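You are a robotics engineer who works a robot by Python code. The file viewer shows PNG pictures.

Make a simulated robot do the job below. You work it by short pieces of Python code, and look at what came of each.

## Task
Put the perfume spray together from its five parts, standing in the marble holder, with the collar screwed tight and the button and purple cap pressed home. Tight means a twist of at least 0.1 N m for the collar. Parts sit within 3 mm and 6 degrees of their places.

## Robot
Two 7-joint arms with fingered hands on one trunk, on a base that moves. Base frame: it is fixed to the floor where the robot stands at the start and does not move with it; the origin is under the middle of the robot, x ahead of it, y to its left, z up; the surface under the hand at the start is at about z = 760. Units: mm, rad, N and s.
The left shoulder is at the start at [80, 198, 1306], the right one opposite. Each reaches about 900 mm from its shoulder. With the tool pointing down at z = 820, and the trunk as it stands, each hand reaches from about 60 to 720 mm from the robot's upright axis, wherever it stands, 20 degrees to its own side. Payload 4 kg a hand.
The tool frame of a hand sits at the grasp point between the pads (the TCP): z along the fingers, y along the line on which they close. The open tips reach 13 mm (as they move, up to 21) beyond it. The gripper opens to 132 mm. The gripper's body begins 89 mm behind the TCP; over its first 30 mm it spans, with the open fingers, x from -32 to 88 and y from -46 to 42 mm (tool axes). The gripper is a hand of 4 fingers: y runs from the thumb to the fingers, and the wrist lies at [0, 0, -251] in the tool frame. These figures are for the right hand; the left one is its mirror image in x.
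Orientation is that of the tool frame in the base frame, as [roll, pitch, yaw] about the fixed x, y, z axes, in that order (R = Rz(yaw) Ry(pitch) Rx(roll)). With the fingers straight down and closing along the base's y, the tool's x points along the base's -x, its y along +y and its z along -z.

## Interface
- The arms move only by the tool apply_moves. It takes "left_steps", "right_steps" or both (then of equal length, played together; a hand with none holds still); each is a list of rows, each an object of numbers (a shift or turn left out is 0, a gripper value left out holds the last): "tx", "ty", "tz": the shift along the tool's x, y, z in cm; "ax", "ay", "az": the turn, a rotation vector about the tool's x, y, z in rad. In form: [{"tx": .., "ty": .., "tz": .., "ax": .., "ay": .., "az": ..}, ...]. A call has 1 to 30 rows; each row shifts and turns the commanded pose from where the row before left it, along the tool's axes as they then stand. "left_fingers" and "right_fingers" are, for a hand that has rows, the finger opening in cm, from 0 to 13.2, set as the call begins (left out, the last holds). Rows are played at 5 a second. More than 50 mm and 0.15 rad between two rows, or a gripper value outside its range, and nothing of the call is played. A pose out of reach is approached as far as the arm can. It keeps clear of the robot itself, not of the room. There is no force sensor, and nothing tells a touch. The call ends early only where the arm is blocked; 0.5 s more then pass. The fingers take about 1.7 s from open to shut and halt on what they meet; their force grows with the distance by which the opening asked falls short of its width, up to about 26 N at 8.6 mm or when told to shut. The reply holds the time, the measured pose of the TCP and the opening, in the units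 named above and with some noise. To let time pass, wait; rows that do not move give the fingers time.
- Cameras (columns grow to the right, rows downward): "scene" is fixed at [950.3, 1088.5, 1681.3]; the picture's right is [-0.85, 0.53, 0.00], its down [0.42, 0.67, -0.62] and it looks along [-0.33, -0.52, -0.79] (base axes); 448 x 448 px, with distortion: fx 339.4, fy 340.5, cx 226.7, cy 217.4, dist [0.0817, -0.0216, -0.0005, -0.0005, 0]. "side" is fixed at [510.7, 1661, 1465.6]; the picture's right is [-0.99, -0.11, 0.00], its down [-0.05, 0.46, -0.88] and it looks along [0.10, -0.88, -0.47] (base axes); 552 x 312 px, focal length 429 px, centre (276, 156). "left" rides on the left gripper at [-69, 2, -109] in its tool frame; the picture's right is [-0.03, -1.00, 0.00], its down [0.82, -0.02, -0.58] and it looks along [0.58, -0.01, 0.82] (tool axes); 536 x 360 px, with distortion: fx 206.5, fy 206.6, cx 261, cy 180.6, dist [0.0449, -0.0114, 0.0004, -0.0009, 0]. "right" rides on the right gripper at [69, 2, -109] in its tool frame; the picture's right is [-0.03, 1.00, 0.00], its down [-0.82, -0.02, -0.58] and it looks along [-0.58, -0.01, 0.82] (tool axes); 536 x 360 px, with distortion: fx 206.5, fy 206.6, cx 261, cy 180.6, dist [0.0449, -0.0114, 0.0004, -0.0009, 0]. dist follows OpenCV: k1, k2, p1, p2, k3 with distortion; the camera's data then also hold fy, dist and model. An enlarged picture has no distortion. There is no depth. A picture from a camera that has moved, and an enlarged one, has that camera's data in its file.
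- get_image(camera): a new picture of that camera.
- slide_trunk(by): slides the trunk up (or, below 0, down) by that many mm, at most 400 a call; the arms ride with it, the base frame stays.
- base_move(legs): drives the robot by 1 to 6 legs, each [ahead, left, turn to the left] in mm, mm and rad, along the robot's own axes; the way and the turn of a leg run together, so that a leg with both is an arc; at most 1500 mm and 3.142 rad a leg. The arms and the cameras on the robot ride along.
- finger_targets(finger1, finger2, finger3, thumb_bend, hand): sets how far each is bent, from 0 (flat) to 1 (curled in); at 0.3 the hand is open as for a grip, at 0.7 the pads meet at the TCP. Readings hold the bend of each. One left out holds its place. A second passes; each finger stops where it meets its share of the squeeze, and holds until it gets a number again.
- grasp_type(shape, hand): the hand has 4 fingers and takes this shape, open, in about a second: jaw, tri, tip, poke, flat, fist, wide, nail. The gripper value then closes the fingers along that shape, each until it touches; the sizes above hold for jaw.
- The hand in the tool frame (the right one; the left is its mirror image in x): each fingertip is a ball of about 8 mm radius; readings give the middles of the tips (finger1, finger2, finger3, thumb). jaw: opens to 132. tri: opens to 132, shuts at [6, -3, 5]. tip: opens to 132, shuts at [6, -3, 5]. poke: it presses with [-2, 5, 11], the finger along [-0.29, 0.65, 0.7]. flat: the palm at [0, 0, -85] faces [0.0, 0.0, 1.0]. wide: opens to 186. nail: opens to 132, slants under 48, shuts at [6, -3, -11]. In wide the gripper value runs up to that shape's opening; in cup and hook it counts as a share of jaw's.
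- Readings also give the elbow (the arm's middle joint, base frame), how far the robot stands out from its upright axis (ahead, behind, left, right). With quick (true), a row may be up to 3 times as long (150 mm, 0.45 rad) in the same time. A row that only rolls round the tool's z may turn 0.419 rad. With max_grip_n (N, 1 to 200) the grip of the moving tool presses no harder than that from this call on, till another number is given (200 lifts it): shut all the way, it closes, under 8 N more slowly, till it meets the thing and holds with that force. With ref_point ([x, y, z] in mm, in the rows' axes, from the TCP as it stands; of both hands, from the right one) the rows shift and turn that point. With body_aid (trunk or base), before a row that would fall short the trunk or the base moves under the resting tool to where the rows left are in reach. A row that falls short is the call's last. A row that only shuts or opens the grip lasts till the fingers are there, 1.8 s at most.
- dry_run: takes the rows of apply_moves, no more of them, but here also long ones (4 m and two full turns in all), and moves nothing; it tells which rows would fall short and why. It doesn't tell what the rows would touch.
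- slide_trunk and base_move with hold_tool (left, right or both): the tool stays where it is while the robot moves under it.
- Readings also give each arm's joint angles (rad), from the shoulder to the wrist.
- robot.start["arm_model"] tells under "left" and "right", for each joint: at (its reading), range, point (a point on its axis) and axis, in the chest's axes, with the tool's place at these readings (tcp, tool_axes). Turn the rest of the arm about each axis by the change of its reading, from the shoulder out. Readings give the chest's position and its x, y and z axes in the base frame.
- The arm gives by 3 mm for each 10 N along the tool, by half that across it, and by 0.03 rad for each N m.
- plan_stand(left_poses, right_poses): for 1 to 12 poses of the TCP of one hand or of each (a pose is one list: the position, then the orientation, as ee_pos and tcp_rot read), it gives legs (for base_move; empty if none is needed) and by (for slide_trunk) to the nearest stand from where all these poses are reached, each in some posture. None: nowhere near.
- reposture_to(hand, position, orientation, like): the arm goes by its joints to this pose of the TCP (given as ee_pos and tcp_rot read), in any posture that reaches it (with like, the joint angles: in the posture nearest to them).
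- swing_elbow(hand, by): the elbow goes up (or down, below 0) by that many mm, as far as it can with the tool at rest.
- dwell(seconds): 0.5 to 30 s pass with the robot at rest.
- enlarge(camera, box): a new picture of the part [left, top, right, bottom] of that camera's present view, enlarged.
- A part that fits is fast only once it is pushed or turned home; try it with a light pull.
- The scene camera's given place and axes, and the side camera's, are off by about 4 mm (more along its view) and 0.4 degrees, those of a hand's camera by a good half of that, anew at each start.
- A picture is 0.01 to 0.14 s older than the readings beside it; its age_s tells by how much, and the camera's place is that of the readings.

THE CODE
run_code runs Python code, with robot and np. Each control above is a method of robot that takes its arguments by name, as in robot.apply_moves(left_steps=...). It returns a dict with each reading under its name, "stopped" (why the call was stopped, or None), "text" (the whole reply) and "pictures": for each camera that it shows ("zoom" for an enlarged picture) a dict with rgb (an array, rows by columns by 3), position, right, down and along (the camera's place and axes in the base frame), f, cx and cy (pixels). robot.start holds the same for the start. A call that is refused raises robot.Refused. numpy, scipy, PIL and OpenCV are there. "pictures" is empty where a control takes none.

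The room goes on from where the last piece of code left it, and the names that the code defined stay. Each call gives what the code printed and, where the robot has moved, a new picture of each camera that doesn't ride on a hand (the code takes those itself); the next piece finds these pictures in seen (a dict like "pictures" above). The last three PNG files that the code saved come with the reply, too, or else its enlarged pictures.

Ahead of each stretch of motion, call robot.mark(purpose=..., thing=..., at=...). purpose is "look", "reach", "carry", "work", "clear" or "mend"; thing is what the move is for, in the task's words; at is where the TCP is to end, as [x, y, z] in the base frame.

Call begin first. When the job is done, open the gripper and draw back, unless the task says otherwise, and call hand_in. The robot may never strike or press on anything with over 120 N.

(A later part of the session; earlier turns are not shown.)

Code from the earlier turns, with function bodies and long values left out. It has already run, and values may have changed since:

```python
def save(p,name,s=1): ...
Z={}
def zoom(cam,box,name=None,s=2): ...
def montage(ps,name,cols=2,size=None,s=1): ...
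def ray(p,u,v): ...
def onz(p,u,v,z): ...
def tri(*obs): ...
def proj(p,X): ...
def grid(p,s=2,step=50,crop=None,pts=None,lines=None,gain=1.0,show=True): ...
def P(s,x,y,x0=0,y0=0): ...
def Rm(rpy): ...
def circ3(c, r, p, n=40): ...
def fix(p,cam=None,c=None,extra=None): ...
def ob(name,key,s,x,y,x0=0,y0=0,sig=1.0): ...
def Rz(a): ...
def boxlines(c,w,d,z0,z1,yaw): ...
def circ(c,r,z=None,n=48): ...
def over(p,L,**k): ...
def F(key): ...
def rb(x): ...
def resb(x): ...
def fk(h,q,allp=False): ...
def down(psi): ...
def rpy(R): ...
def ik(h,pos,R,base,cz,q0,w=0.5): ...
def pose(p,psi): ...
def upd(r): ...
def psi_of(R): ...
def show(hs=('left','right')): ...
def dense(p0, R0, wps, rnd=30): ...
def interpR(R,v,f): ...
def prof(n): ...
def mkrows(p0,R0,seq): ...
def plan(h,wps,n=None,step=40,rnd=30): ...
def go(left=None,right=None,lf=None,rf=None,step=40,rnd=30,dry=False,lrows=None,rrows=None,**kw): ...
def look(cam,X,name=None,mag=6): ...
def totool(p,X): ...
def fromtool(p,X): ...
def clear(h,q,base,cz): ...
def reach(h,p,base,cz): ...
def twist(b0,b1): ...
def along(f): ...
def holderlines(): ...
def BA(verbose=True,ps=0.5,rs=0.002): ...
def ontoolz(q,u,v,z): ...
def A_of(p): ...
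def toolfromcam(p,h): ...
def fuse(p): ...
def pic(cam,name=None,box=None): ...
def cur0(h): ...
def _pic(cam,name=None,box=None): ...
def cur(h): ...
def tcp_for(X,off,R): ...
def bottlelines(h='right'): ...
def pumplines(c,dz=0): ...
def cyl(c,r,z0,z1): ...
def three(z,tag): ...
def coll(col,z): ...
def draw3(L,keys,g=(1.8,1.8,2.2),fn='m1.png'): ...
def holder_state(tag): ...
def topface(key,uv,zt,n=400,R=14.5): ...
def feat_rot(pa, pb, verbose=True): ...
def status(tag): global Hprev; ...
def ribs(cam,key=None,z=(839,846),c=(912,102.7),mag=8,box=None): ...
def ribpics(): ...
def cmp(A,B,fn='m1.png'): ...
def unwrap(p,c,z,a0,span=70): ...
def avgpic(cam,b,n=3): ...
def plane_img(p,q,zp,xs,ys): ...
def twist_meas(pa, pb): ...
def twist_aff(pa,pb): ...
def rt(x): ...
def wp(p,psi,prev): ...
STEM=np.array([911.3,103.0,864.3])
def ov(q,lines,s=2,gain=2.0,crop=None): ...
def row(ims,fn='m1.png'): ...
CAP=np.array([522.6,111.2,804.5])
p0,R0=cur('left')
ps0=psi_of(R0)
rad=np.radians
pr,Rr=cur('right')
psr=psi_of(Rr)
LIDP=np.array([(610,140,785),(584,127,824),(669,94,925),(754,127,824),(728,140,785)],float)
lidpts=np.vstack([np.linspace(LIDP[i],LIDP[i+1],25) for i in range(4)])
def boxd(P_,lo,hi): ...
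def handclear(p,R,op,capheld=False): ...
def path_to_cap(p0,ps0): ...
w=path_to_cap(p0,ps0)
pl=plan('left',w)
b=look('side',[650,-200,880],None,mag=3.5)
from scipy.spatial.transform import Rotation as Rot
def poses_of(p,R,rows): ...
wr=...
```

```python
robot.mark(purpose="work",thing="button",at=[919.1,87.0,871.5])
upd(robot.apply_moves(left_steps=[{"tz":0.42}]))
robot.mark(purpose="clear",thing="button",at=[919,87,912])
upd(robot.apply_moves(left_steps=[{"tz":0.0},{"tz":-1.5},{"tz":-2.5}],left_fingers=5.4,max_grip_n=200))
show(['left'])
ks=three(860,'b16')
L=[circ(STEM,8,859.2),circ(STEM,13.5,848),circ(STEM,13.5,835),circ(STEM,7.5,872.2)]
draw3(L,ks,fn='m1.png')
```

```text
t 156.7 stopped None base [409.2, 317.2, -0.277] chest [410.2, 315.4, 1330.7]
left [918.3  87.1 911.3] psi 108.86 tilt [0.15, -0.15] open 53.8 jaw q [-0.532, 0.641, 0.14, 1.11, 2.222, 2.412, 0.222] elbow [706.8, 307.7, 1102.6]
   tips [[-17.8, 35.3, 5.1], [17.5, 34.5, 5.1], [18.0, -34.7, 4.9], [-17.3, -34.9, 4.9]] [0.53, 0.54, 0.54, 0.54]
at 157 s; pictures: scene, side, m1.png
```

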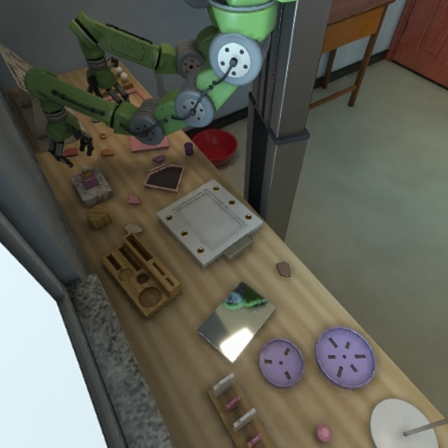

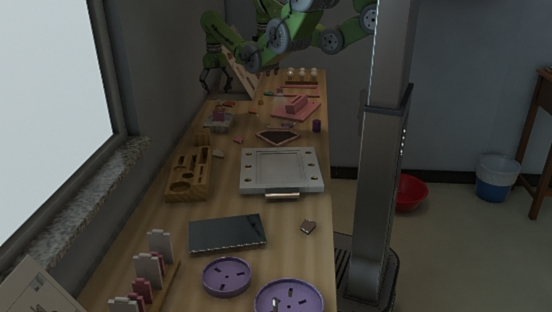

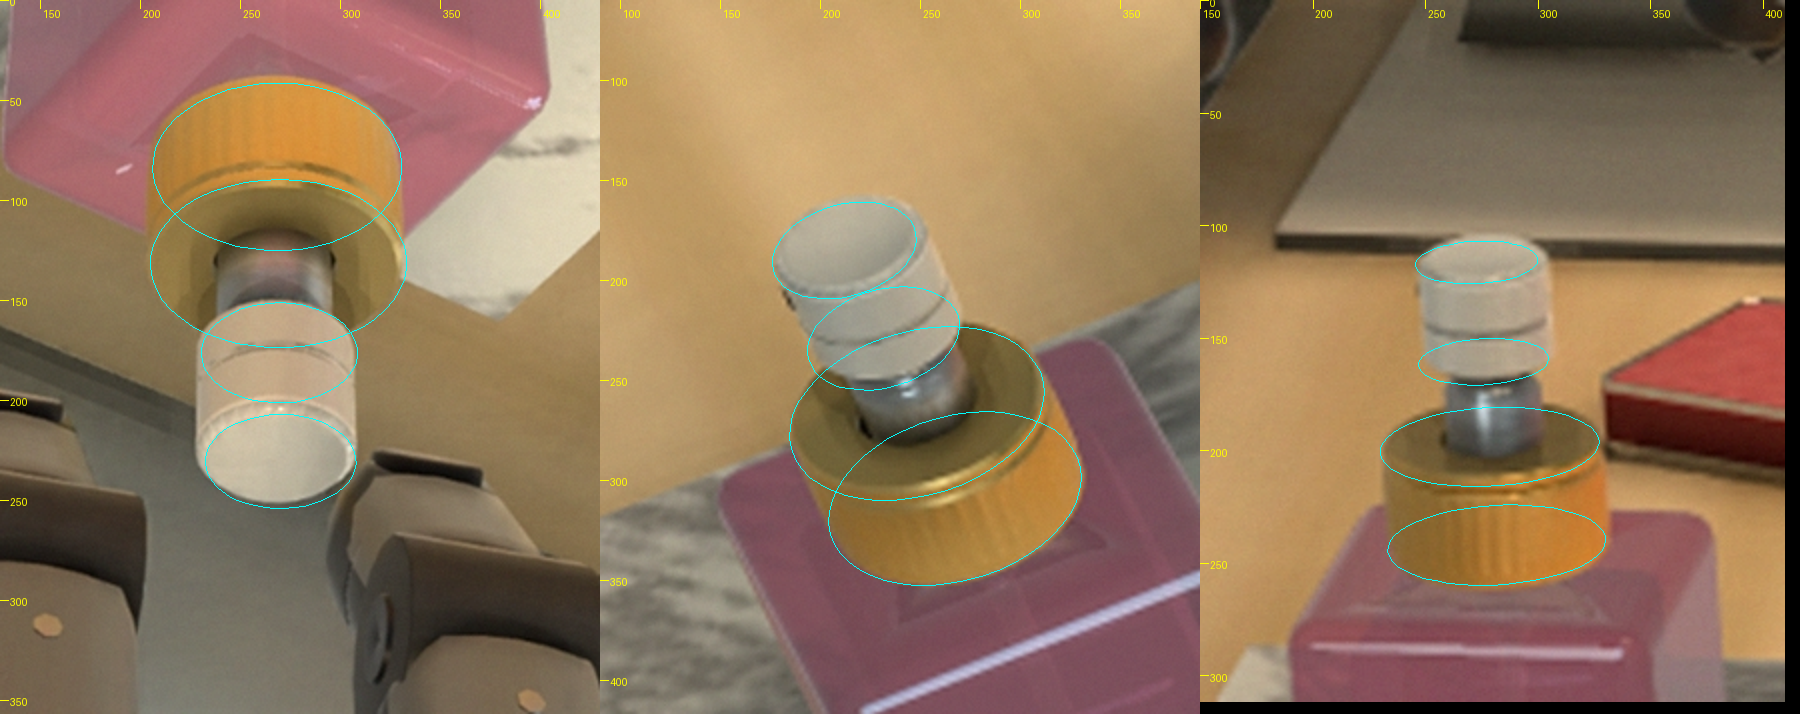

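```python
AX=np.array([910.5,103.1])
L=[circ(AX,8,859.4),circ(AX,13.5,847.4),circ(AX,13.5,834.6),circ(AX,8,871.8)]
draw3(L,ks,fn='m1.png')
print(holder_state('h20'))
```

```text
{'position': array([ 950.3, 1088.5, 1681.3]), 'right': array([-0.8,  0.5,  0. ]), 'down': array([ 0.4,  0.7, -0.6]), 'along': array([-0.3, -0.5, -0.8]), 'f': 2849.2, 'cx': 1330.1, 'cy': 450.6, 'age_s': 0.116, 'rgb': array([[[ 50,  52,  47],
        [ 51,  53,  48],
        [ 53,  54,  50],
        ...,
        [ 89,  74,  51],
        [ 88,  72,  49],
        [ 88,  72,  49]],

       [[ 49,  51,  47],
        [ 51,  53,  49],
        [ 48,  49,  46],
        ...,
        [ 89,  74,  51],
        [ 88,  73,  50],
        [ 89,  73,  50]],

       [[ 50,  51,  47],
        [ 47,  49,  45],
        [ 31,  33,  30],
        ...,
        [ 90,  74,  52],
        [ 89,  73,  50],
        [ 90,  74,  51]],

       ...,

       [[ 63,  56,  39],
        [ 63,  55,  38],
        [ 62,  54,  37],
        ...,
        [110,  93,  66],
        [109,  92,  66],
        [109,  92,  66]],

       [[ 61,  55,  37],
        [ 62,  56,  37],
        [ 61,  53,  36],
        ...,
        [109,  92,  66],
        [108,  91,  65],
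        [110,  93,  67]],

       [[ 58,  52,  34],
        [ 61,  55,  37],
        [ 63,  55,  39],
        ...,
        [110,  92,  66],
        [110,  91,  66],
        [109,  90,  64]]], shape=(448, 448, 3), dtype=uint8), 'cam': 'scene', 'pose': None}
at 157 s; pictures: m1.png
```

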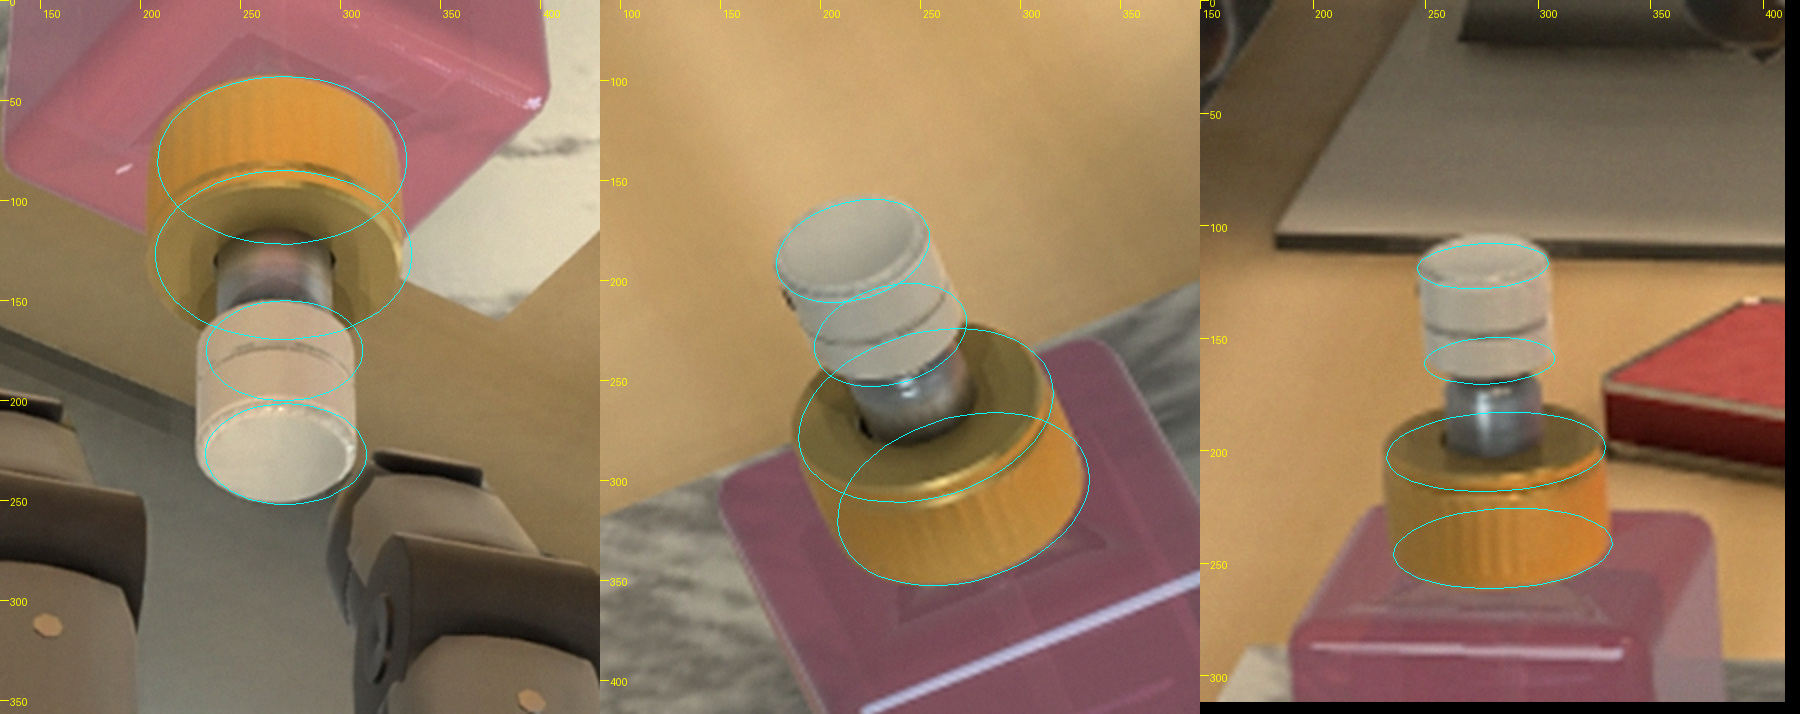

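```python
AX=np.array([910.8,102.6])
p0,R0=cur('left'); ps0=psi_of(R0); pr,Rr=cur('right'); psr=psi_of(Rr)
pts=[([790,235,915.],130),([610,250,890.],165),([522.6,205,865.],180),([522.6,111.2,842.],180)]
w=[];prev=ps0
for p,ps in pts:
    w.append(wp(np.array(p,float),rad(ps),prev)); prev=rad(ps)
wr=[wp(np.array([620,-410,1015.]),rad(35),psr)]
print([round(handclear(p,R,55)) for p,R in poses_of(p0,R0,plan('left',w))])
r=go(left=w,right=wr,dry=True)
ok='every row is in reach' in (r['text'] if isinstance(r,dict) else str(r))
print(ok, type(r))
```

```text
[109, 90, 80, 75, 73, 69, 61, 60, 69, 67, 59, 46, 37, 34, 30, 28, 27]
17 rows: every row is in reach
left fingertips at the last pose, as now bent (base frame): [[505.0, 75.0, 838.0], [541.0, 77.0, 838.0], [540.0, 146.0, 838.0], [504.0, 146.0, 838.0]]
right fingertips at the last pose, as now bent (base frame): [[577.0, -377.0, 1008.0], [606.0, -355.0, 1009.0], [666.0, -441.0, 1009.0], [638.0, -462.0, 1008.0]]
True <class 'dict'>
at 157 s; pictures: scene, side
```

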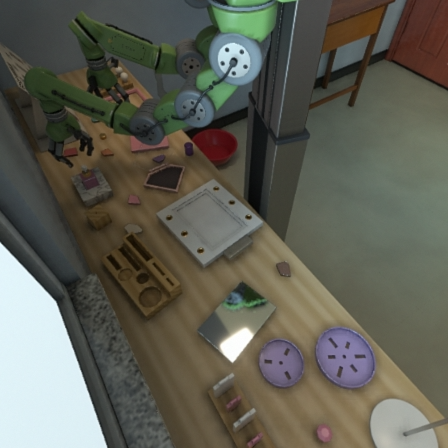

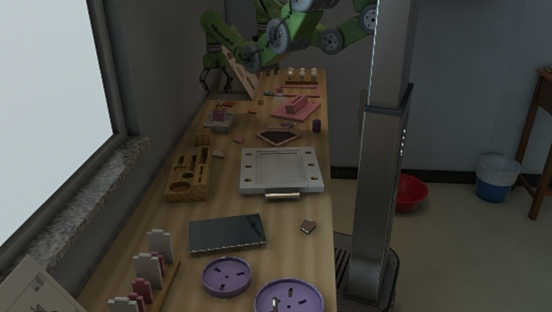

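```python
robot.mark(purpose="reach",thing="purple cap",at=[522.6,111.2,797])
r=go(left=w,right=wr)
show()
a=look('scene',[522.6,111.2,810],None,mag=8); b=look('side',[522.6,111.2,810],None,mag=8); c_=look('left',[522.6,111.2,795],None,mag=2.5)
c=CAP[:2]
Lc=[circ(c,17.2,760.5),circ(c,17.3,801.5),circ(c,14.8,804.5)]
row([ov(fix(a),Lc,s=1.5,gain=2.0),ov(fix(b),Lc,s=2,gain=2.2,crop=(130,0,430,312)),ov(fix(c_),Lc,s=1.7,gain=1.5,crop=(80,0,460,360))])
```

```text
t 161.5 stopped None base [409.2, 317.2, -0.277] chest [409.5, 314.1, 1329.8]
left [522.4 112.2 843.1] psi -179.90 tilt [-0.04, 0.27] open 54.0 jaw q [-1.34, 0.044, 0.169, 1.77, 2.054, 2.628, 2.103] elbow [537.6, 407.4, 1008.1]
   tips [[-17.8, 35.3, 5.1], [17.5, 34.5, 5.1], [18.0, -34.7, 4.9], [-17.3, -34.9, 4.9]] [0.53, 0.54, 0.54, 0.54]
right [ 621.8 -408.6 1012. ] psi 35.21 tilt [-0.05, 0.09] open 87.1 tri q [0.937, 0.469, 0.974, 0.478, 2.169, 2.482, -1.23] elbow [518.5, -125.7, 1192.3]
   tips [[17.1, 52.4, 5.7], [-17.7, 53.6, 5.4], [-17.9, -51.5, 5.3], [17.9, -52.6, 5.9]] [0.43, 0.43, 0.43, 0.44]
at 162 s; pictures: scene, side, m1.png
```

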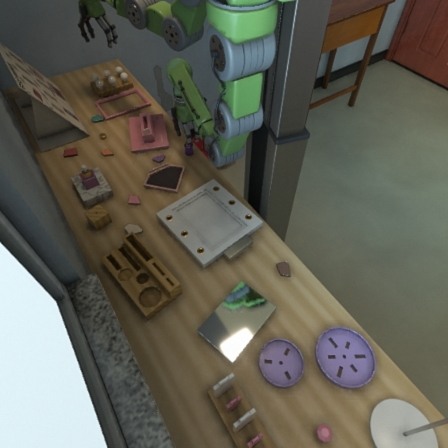

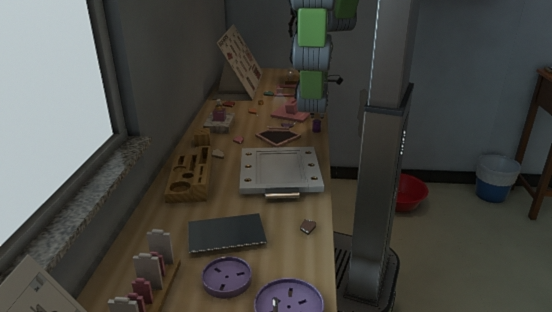

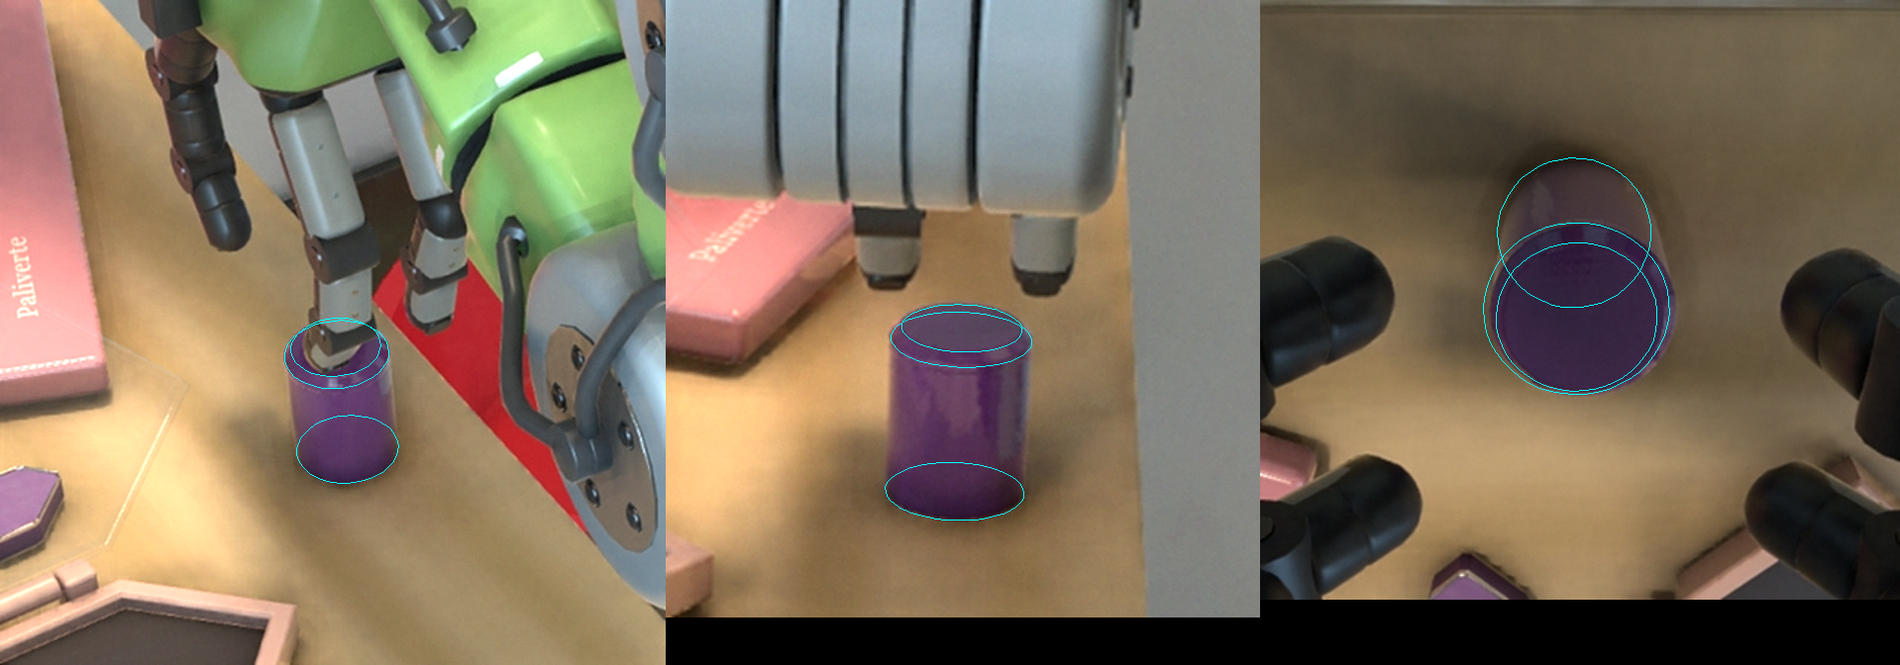

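```python
r=go(left=[(np.array([522.4,111.9,796.5]),down(np.pi))],step=18)
show(['left'])
upd(robot.apply_moves(left_steps=[{"tz":0.0}],left_fingers=0,max_grip_n=16))
show(['left'])
a=look('scene',[522.6,111.2,795],None,mag=10); b=look('side',[522.6,111.2,795],None,mag=10); c_=look('left',[522.6,111.2,795],None,mag=2.0)
row([ov(fix(a),Lc,s=1.5,gain=2.0),ov(fix(b),Lc,s=2,gain=2.2,crop=(130,0,430,312)),ov(fix(c_),Lc,s=1.7,gain=1.5,crop=(80,0,460,360))])
```

```text
t 162.7 stopped None base [409.3, 317.2, -0.277] chest [409.5, 315.5, 1322.5]
left [521.9 111.3 796.1] psi -179.84 tilt [0.01, 0.36] open 54.0 jaw q [-1.342, 0.079, 0.051, 1.737, 2.243, 2.384, 2.295] elbow [536.7, 414.9, 994.7]
   tips [[-17.8, 35.3, 5.1], [17.5, 34.5, 5.1], [18.0, -34.7, 4.9], [-17.3, -34.9, 4.9]] [0.53, 0.54, 0.54, 0.54]
t 164.6 stopped None base [409.2, 317.2, -0.277] chest [409.4, 315.6, 1322.5]
left [521.7 111.5 796.5] psi -179.90 tilt [-0.02, 0.25] open 13.4 jaw q [-1.342, 0.079, 0.051, 1.738, 2.243, 2.384, 2.295] elbow [536.7, 414.9, 994.7]
   tips [[-18.2, 16.1, 3.8], [17.4, 13.9, 3.7], [18.3, -10.8, 5.2], [-17.9, -13.1, 5.4]] [0.65, 0.67, 0.68, 0.66]
at 165 s; pictures: scene, side, m1.png
```

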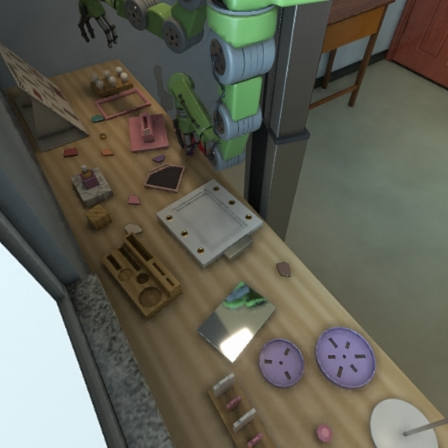

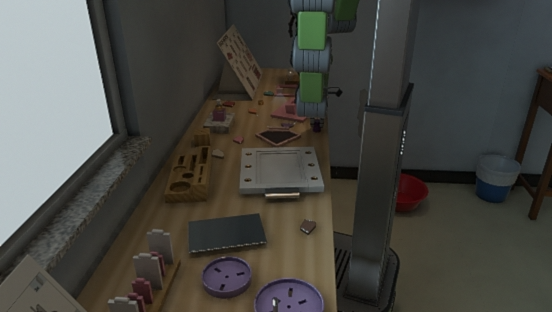

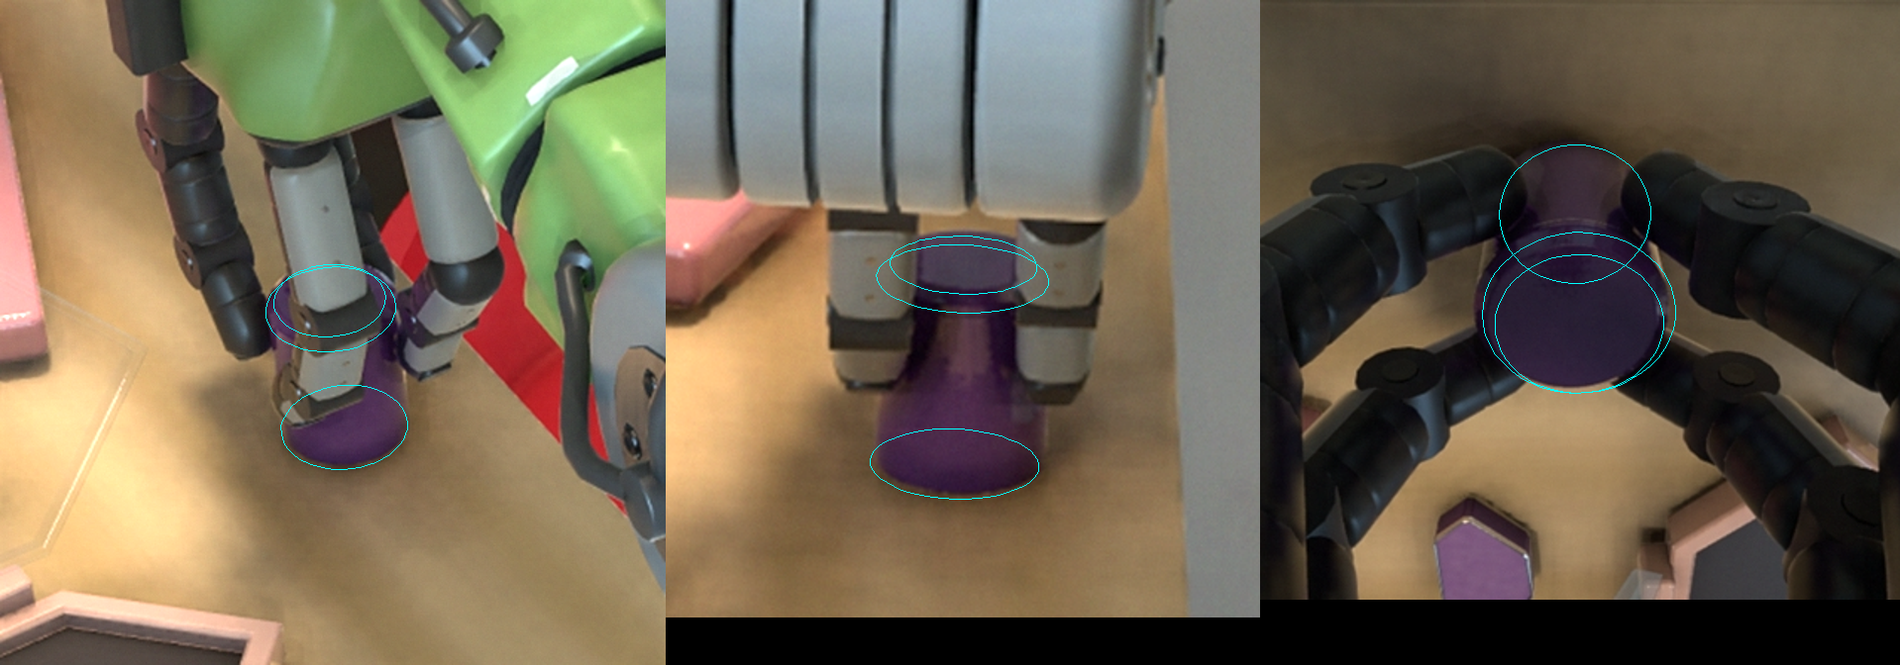

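```python
p0,R0=cur('left')
Rd=down(np.pi)
w=[(np.array([522,112,838.]),Rd),(np.array([522.6,205,868.]),Rd),(np.array([610,250,895.]),Rd),(np.array([800,235,922.]),Rd),(np.array([895,125,932.]),Rd),(np.array([AX[0],AX[1]+1.2,921.]),Rd)]
print([round(handclear(p,R,20,True)) for p,R in poses_of(p0,R0,plan('left',w))])
r=go(left=w,dry=True)
if 'every row is in reach' in r['text']:
    robot.mark(purpose="carry",thing="purple cap",at=[910.8,103.5,872])
    go(left=w)
    show(['left'])
    Z['sc_k1']=look('scene',[AX[0],AX[1],882],None,mag=16); Z['sd_k1']=look('side',[AX[0],AX[1],882],None,mag=13); Z['l_k1']=look('left',[AX[0],AX[1],882],None,mag=3)
    row([ov(fix(Z['sc_k1']),[],s=1.5,gain=2.0),ov(fix(Z['sd_k1']),[],s=2.2,gain=2.2,crop=(130,0,430,312)),ov(fix(Z['l_k1']),[],s=1.8,gain=1.6,crop=(80,0,460,360))])
```

```text
[27, 27, 32, 43, 58, 76, 87, 88, 87, 85, 88, 92, 97, 113, 133, 145, 148]
17 rows: every row is in reach
left fingertips at the last pose, as now bent (base frame): [[894.0, 87.0, 917.0], [930.0, 90.0, 917.0], [930.0, 114.0, 916.0], [894.0, 116.0, 916.0]]
t 168.4 stopped None base [409.2, 317.2, -0.277] chest [412.1, 313.3, 1330.8]
left [912.4 103.7 920.7] psi -179.85 tilt [-0.39, 0.01] open 12.5 jaw q [-0.515, 0.501, 0.37, 1.051, 2.173, 2.487, 1.395] elbow [704.1, 319.2, 1103.2]
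   tips [[-18.6, 13.8, 3.6], [18.2, 9.8, 2.4], [17.5, -9.5, 4.2], [-19.7, -9.1, 3.1]] [0.67, 0.7, 0.7, 0.67]
at 168 s; pictures: scene, side, m1.png
```

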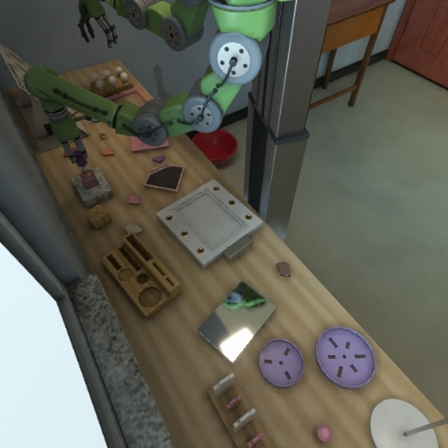

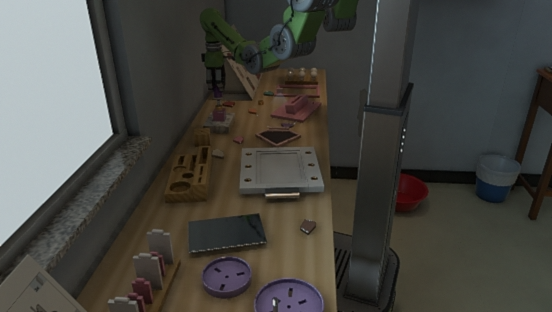

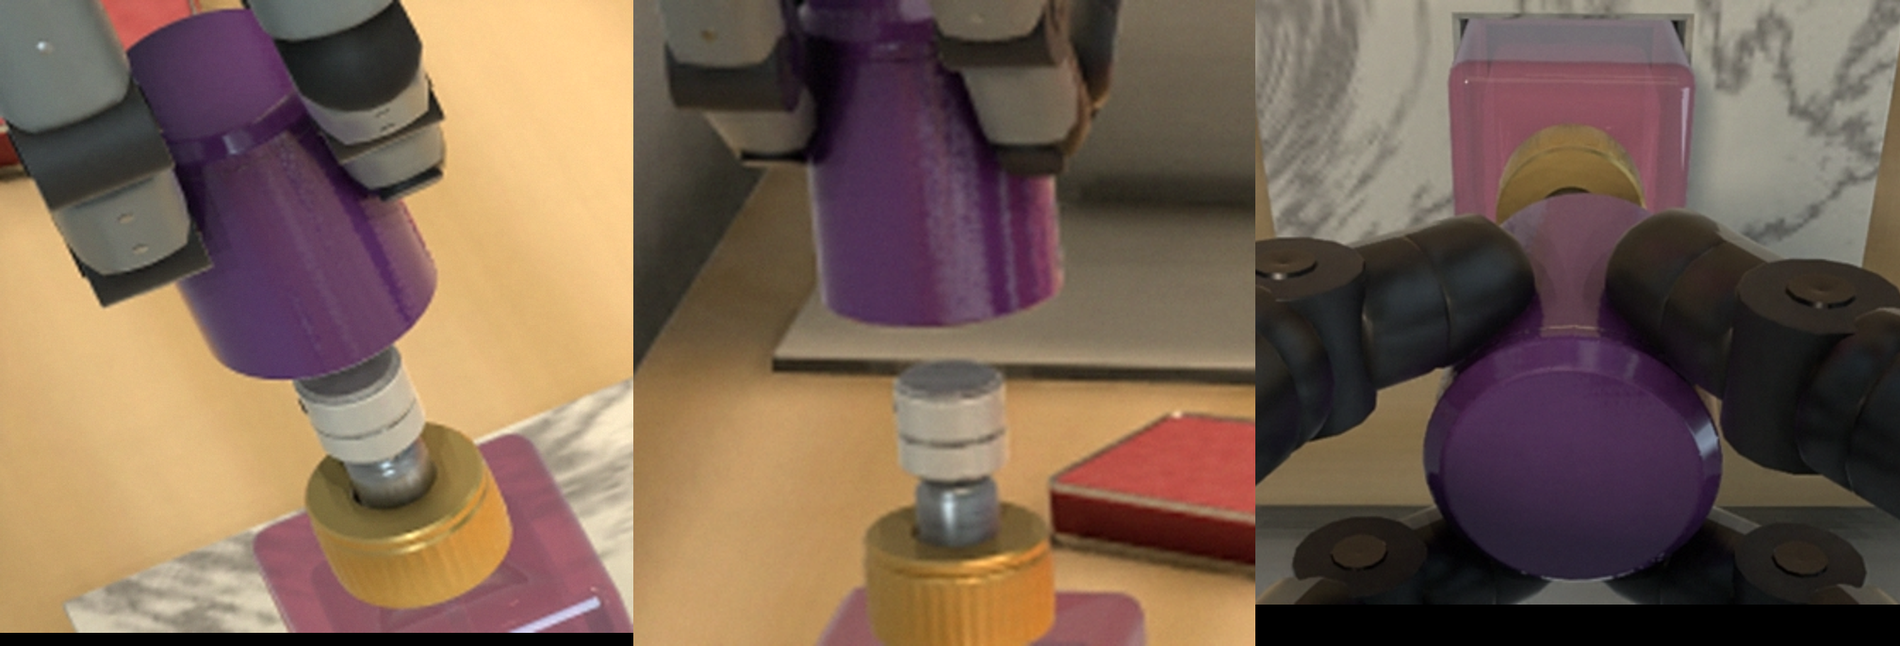

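```python
def circ3(c,r,ax,n=60):
    ax=np.array(ax,float); ax/=np.linalg.norm(ax)
    u=np.cross(ax,[0,1,0]); u/=np.linalg.norm(u); v=np.cross(ax,u)
    t=np.linspace(0,2*np.pi,n)
    return np.array(c)+r*(np.outer(np.cos(t),u)+np.outer(np.sin(t),v))
def caplines(b,tilt=(0,0)):
    ax=np.array([tilt[0],tilt[1],1.]); ax/=np.linalg.norm(ax); b=np.array(b,float)
    return [circ3(b,17.2,ax),circ3(b+41*ax,17.3,ax),circ3(b+44*ax,14.8,ax)]
def botlines(ax):
    return [circ(ax,8,859.4),circ(ax,13.5,847.6),circ(ax,13.5,834.6),circ(ax,8,872)]
Z['sc_k1']=look('scene',[AX[0],AX[1],885],None,mag=13); Z['sd_k1']=look('side',[AX[0],AX[1],885],None,mag=9); Z['l_k1']=look('left',[AX[0],AX[1],885],None,mag=3)
def v3(tag,L,fn='m1.png'):
    row([ov(F('sc_'+tag),L,s=2.0,gain=2.0,crop=(70,0,380,448)),ov(F('sd_'+tag),L,s=2.87,gain=2.2,crop=(186,0,366,312)),ov(F('l_'+tag),L,s=2.49,gain=1.7,crop=(130,0,410,360))],fn)
v3('k1',caplines([912.2,102.8,886])+botlines(AX))
```

```text
at 168 s; pictures: m1.png
```

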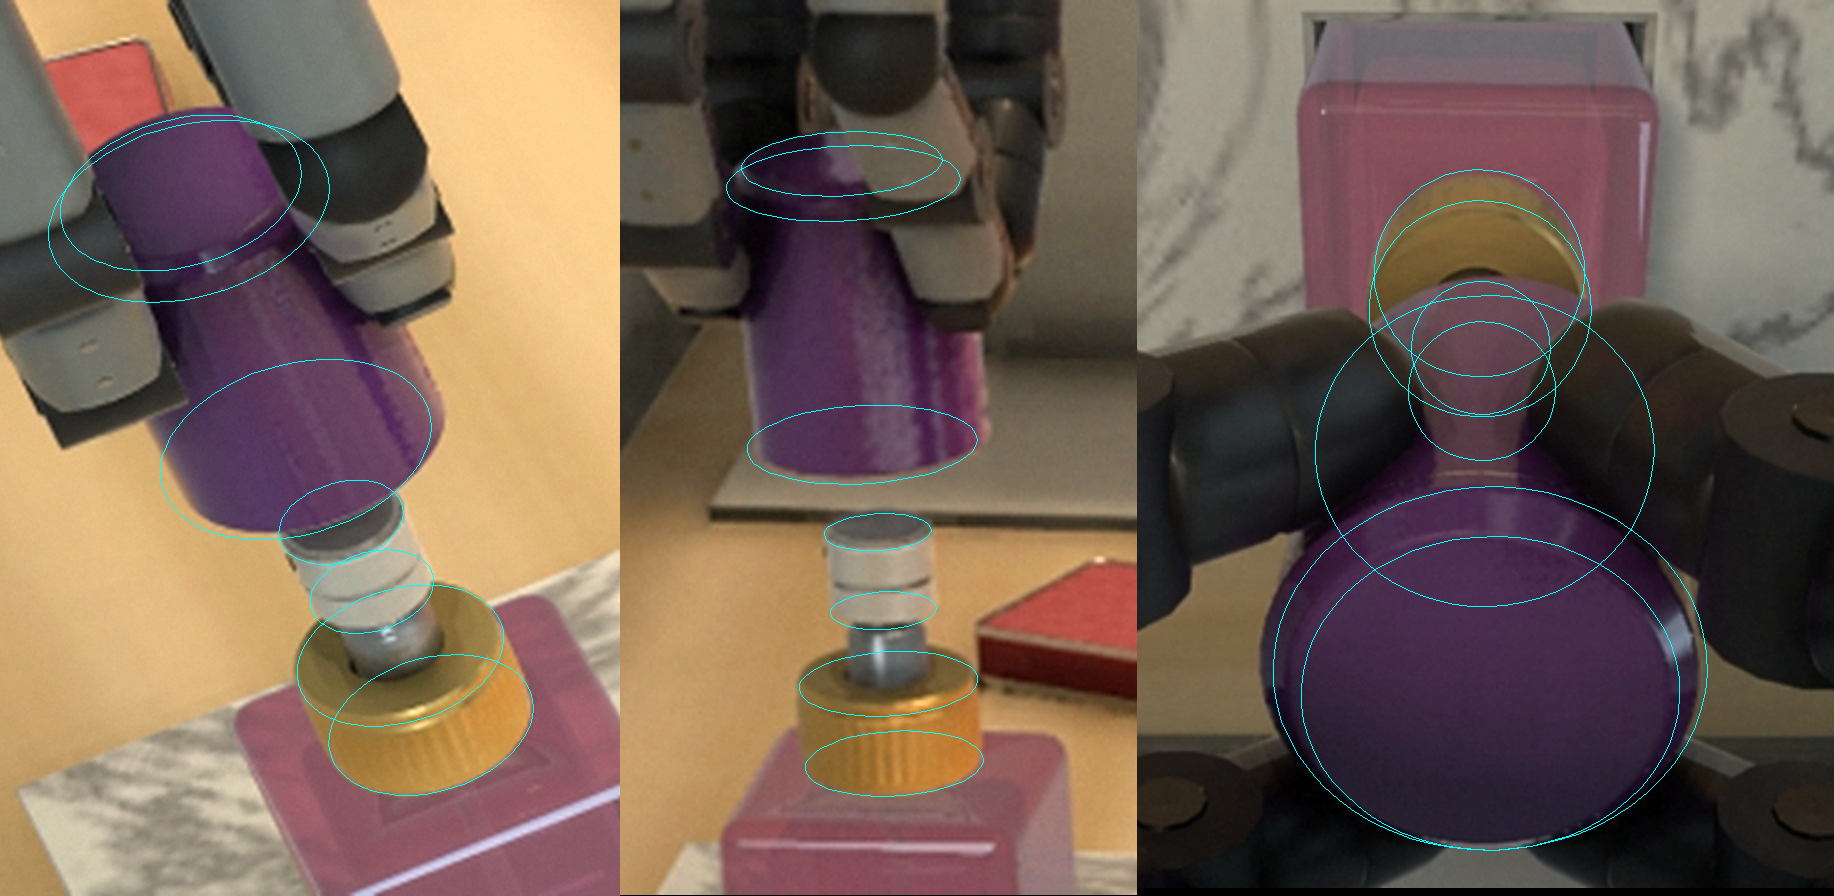

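```python
import cv2
from scipy.optimize import least_squares
from scipy.ndimage import map_coordinates, gaussian_filter
from scipy.spatial import ConvexHull
def hull2d(q,par):
    P3=np.vstack(caplines(par[:3],par[3:5]))
    uv=np.array([proj(q,X)[:2] for X in P3])
    return ConvexHull(uv)
def sil_pts(q,par,rng=7,minbright=22):
    H=hull2d(q,par); V=H.points[H.vertices]
    rgb=gaussian_filter(q['rgb'].astype(float),(0.8,0.8,0))
    g=rgb[...,1]
    pur=(rgb[...,2]-rgb[...,1])/(rgb.sum(2)+20)
    out=[]
    for i in range(len(V)):
        a,b=V[i],V[(i+1)%len(V)]; Ls=np.linalg.norm(b-a); n=np.array([(b-a)[1],-(b-a)[0]])/Ls
        for t in np.arange(0.5,max(1,int(Ls/5)))/max(1,int(Ls/5)):
            p=a+t*(b-a); s=np.arange(-rng-3,rng+3.01,0.25); xy=p+np.outer(s,n)
            if xy.min()<1 or xy[:,0].max()>g.shape[1]-2 or xy[:,1].max()>g.shape[0]-2: continue
            pv=map_coordinates(pur,[xy[:,1],xy[:,0]],order=1); gv=map_coordinates(g,[xy[:,1],xy[:,0]],order=1)
            if pv[:6].mean()<0.06 or pv[-6:].mean()>0.02 or gv[-6:].mean()<gv[:6].mean()+minbright: continue
            d=np.gradient(gv); k=np.argmax(d[8:-8])+8
            out.append(xy[k])
    return np.array(out)
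def fitcap(tag,par0,cams=('sc','sd','l'),verbose=True):
    par=np.array(par0,float); qs=[F(c+'_'+tag) for c in cams]
    for it in range(3):
        pts=[sil_pts(q,par) for q in qs]
        def res(x):
            o=[]
            for q,pp in zip(qs,pts):
                if len(pp)==0: continue
                H=hull2d(q,x); d=(pp@H.equations[:,:2].T+H.equations[:,2]).max(1)
                sc=np.linalg.norm(q['position']-x[:3])/q['f']
                o.append(d*sc)
            return np.concatenate(o)
        f=least_squares(res,par,loss='soft_l1',f_scale=0.15,x_scale=[1,1,1,.03,.03],diff_step=None)
        par=f.x
    if verbose: print(tag,[len(p) for p in pts],'bottom',np.round(par[:3],2),'tilt deg',np.round(np.degrees(par[3:]),2),'rms',np.round(np.sqrt(np.mean(f.fun**2)),2))
    return par,pts
par,pts=fitcap('k1',[911,102.8,887,0.01,0])
v3('k1',caplines(par[:3],par[3:])+botlines(AX))
par2,_=fitcap('k1',par,cams=('sc','sd'))
print(cur('left')[0])
```

```text
k1 [37, 36, 22] bottom [910.3 103.8 886.9] tilt deg [ 2.3 -2.8] rms 0.68
k1 [36, 34] bottom [910.3 103.8 887.5] tilt deg [ 2.4 -0.5] rms 0.66
[912.4 103.7 920.7]
at 168 s; pictures: m1.png
```

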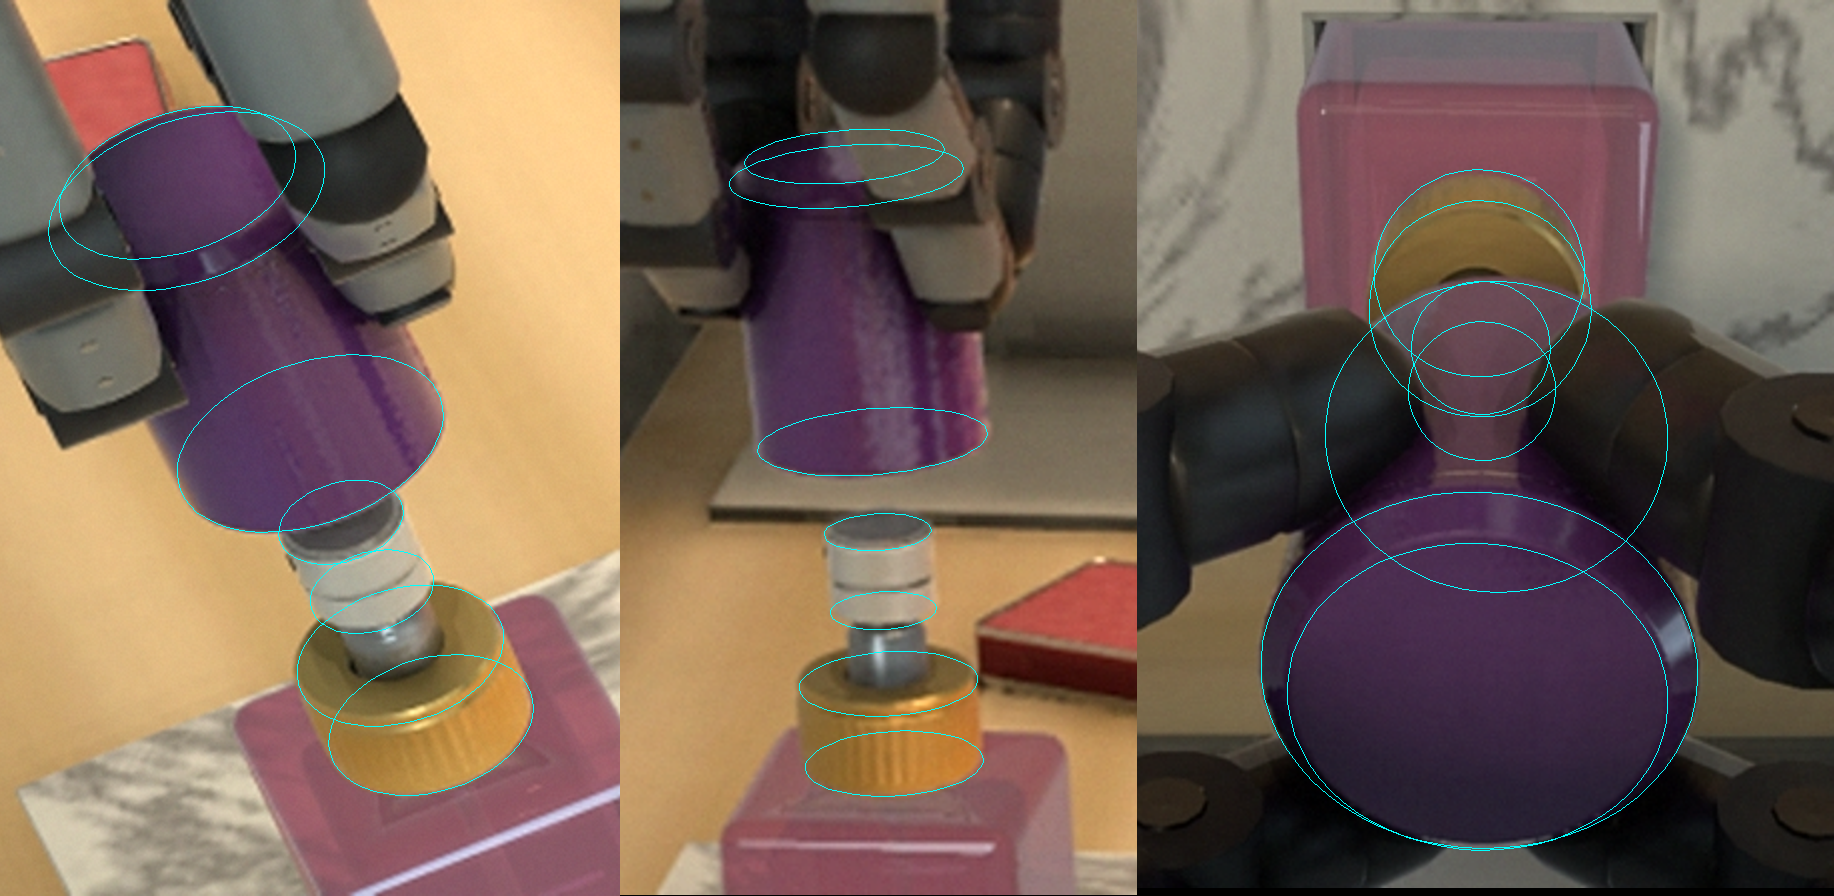

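```python
def levelto(b,tilt,target):
    p0,R0=cur('left')
    a=np.array([tilt[0],tilt[1],1.]); a/=np.linalg.norm(a)
    v=np.cross(a,[0,0,1.]); Q=Rot.from_rotvec(v/np.linalg.norm(v)*np.arcsin(np.linalg.norm(v))).as_matrix() if np.linalg.norm(v)>1e-6 else np.eye(3)
    return np.array(target)+Q@(p0-np.array(b)), Q@R0
b=np.array([910.4,103.5,887.2]); tl=np.radians([2.3,-1.8])
p1,R1=levelto(b,tl,[AX[0],AX[1],874.])
p2=p1+np.array([0,0,-22.5])
print(p1,p2)
go(left=[(p1,R1),(p2,R1)],step=11,rnd=3)
show(['left'])
def shots(tag,z):
    Z['sc_'+tag]=look('scene',[AX[0],AX[1],z],None,mag=15); Z['sd_'+tag]=look('side',[AX[0],AX[1],z],None,mag=11); Z['l_'+tag]=look('left',[AX[0],AX[1],z],None,mag=3)
shots('k2',860)
par,pts=fitcap('k2',[AX[0],AX[1],851.5,0,0])
par2,_=fitcap('k2',par,cams=('sc','sd'))
v3('k2',caplines(par[:3],par[3:])+botlines(AX)[1:3])
```

```text
[911.5 103.8 907.5] [911.5 103.8 885. ]
t 169.9 stopped None base [409.3, 317.2, -0.277] chest [411.2, 313.2, 1323.8]
left [910.4 103.3 884.7] psi -179.83 tilt [2.1, -2.09] open 12.4 jaw q [-0.522, 0.459, 0.288, 1.143, 2.285, 2.323, 1.515] elbow [690.3, 330.5, 1073.6]
   tips [[-18.6, 13.8, 3.6], [18.2, 9.8, 2.4], [17.5, -9.5, 4.2], [-19.7, -9.1, 3.1]] [0.67, 0.7, 0.7, 0.67]
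k2 [23, 38, 23] bottom [909.2 103.  850.9] tilt deg [ 0.9 -2. ] rms 0.7
k2 [26, 36] bottom [909.  103.3 851.5] tilt deg [ 1.5 -0.9] rms 0.68
at 170 s; pictures: scene, side, m1.png
```

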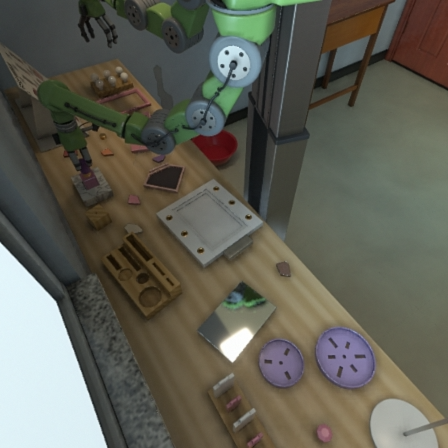

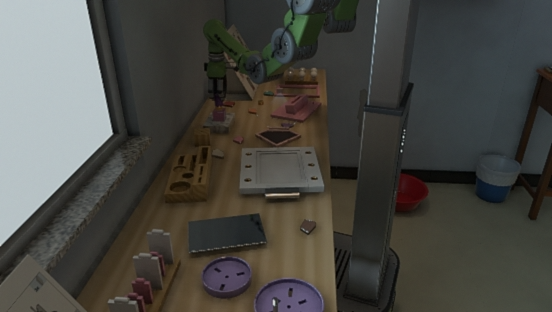

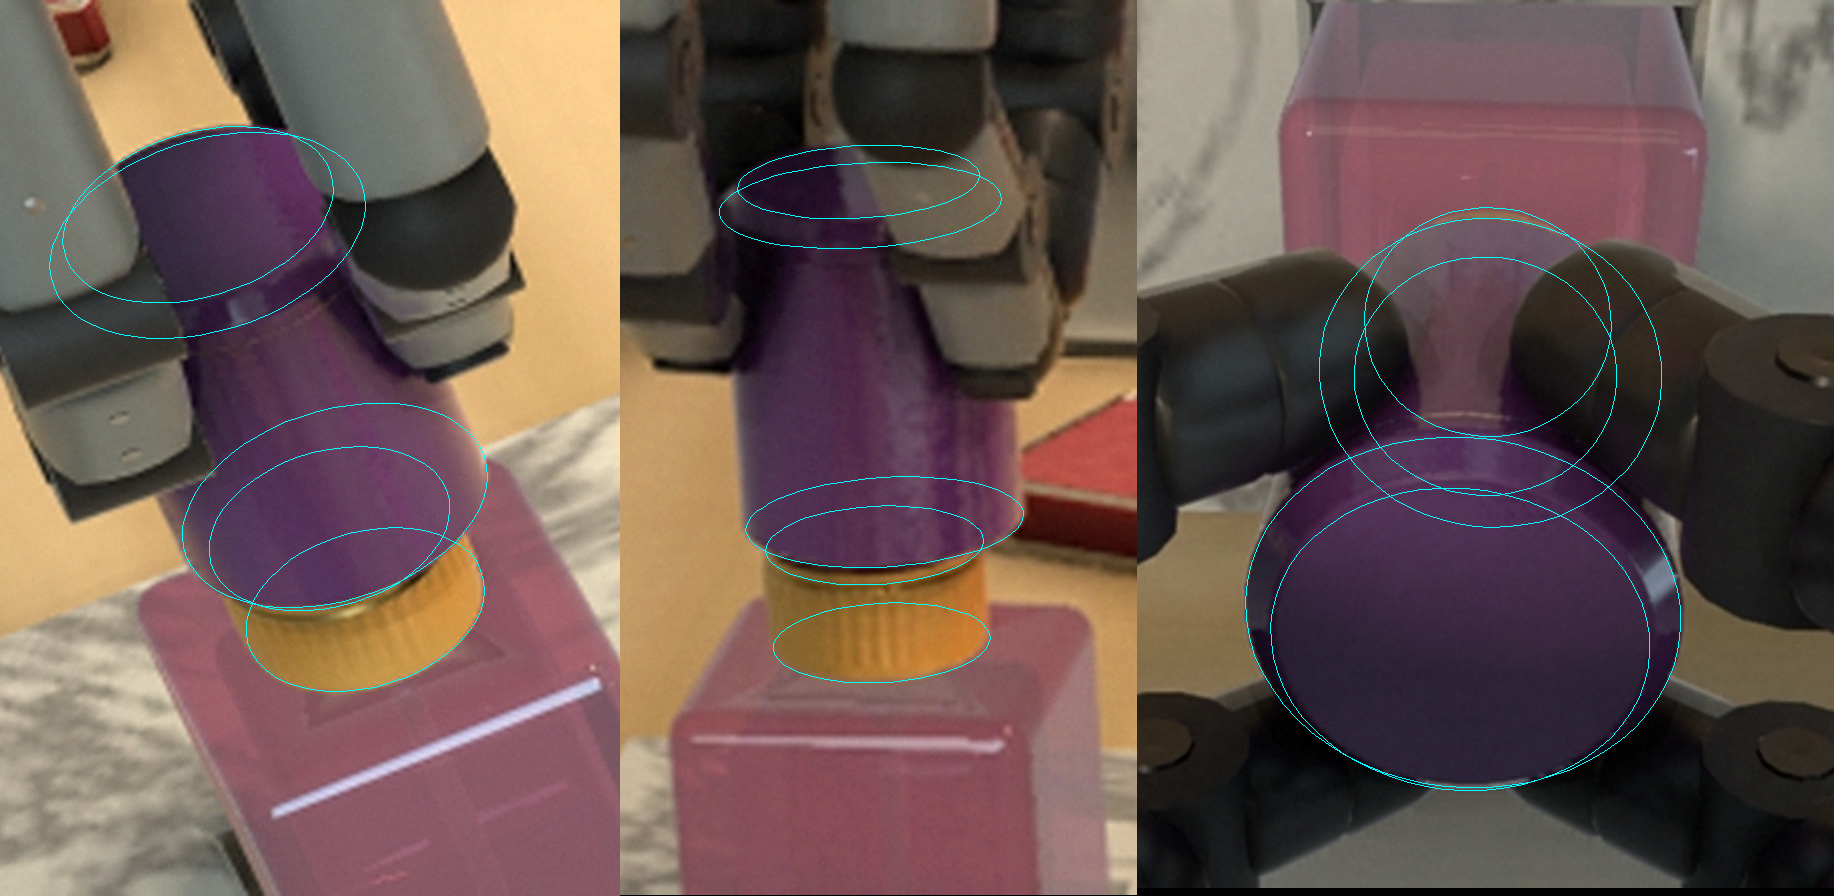

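```python
b=np.array([909.1,103.1,851.2]); tl=np.radians([1.1,-1.2])
p1,R1=levelto(b,tl,[910.8,102.6,849.8])
p0,R0=cur('left')
rows=mkrows(p0,R0,[(p1,R1),(p1+[0,0,-3.],R1),(p1+[0,0,-6.5],R1)])
print(rows)
upd(robot.apply_moves(left_steps=rows))
show(['left'])
shots('k3',855)
par,pts=fitcap('k3',[AX[0],AX[1],843.5,0,0])
par2,_=fitcap('k3',par,cams=('sc','sd'))
v3('k3',caplines(par[:3],par[3:])+botlines(AX)[2:3])
```

```text
[{'tx': 0.10061, 'ty': -0.02504, 'tz': 0.14206, 'ax': -0.02098, 'ay': 0.01915, 'az': -7e-05}, {'tx': -0.0167, 'ty': -0.01725, 'tz': 0.29904, 'ax': 0.0, 'ay': 0.0, 'az': 0.0}, {'tx': -0.01949, 'ty': -0.02012, 'tz': 0.34888, 'ax': 0.0, 'ay': 0.0, 'az': 0.0}]
t 170.8 stopped None base [409.2, 317.2, -0.277] chest [411.4, 313.0, 1323.8]
left [911.6 104.1 876.2] psi -179.75 tilt [3.2, -3.29] open 12.4 jaw q [-0.518, 0.438, 0.272, 1.175, 2.325, 2.264, 1.553] elbow [684.3, 337.2, 1067.9]
   tips [[-18.6, 13.8, 3.6], [18.2, 9.8, 2.4], [17.5, -9.5, 4.2], [-19.7, -9.1, 3.1]] [0.67, 0.7, 0.7, 0.67]
k3 [23, 35, 26] bottom [911.3 102.6 843.9] tilt deg [-0.5  0. ] rms 0.79
k3 [23, 36] bottom [911.1 102.8 844.1] tilt deg [0.6 0.1] rms 0.51
at 171 s; pictures: scene, side, m1.png
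```

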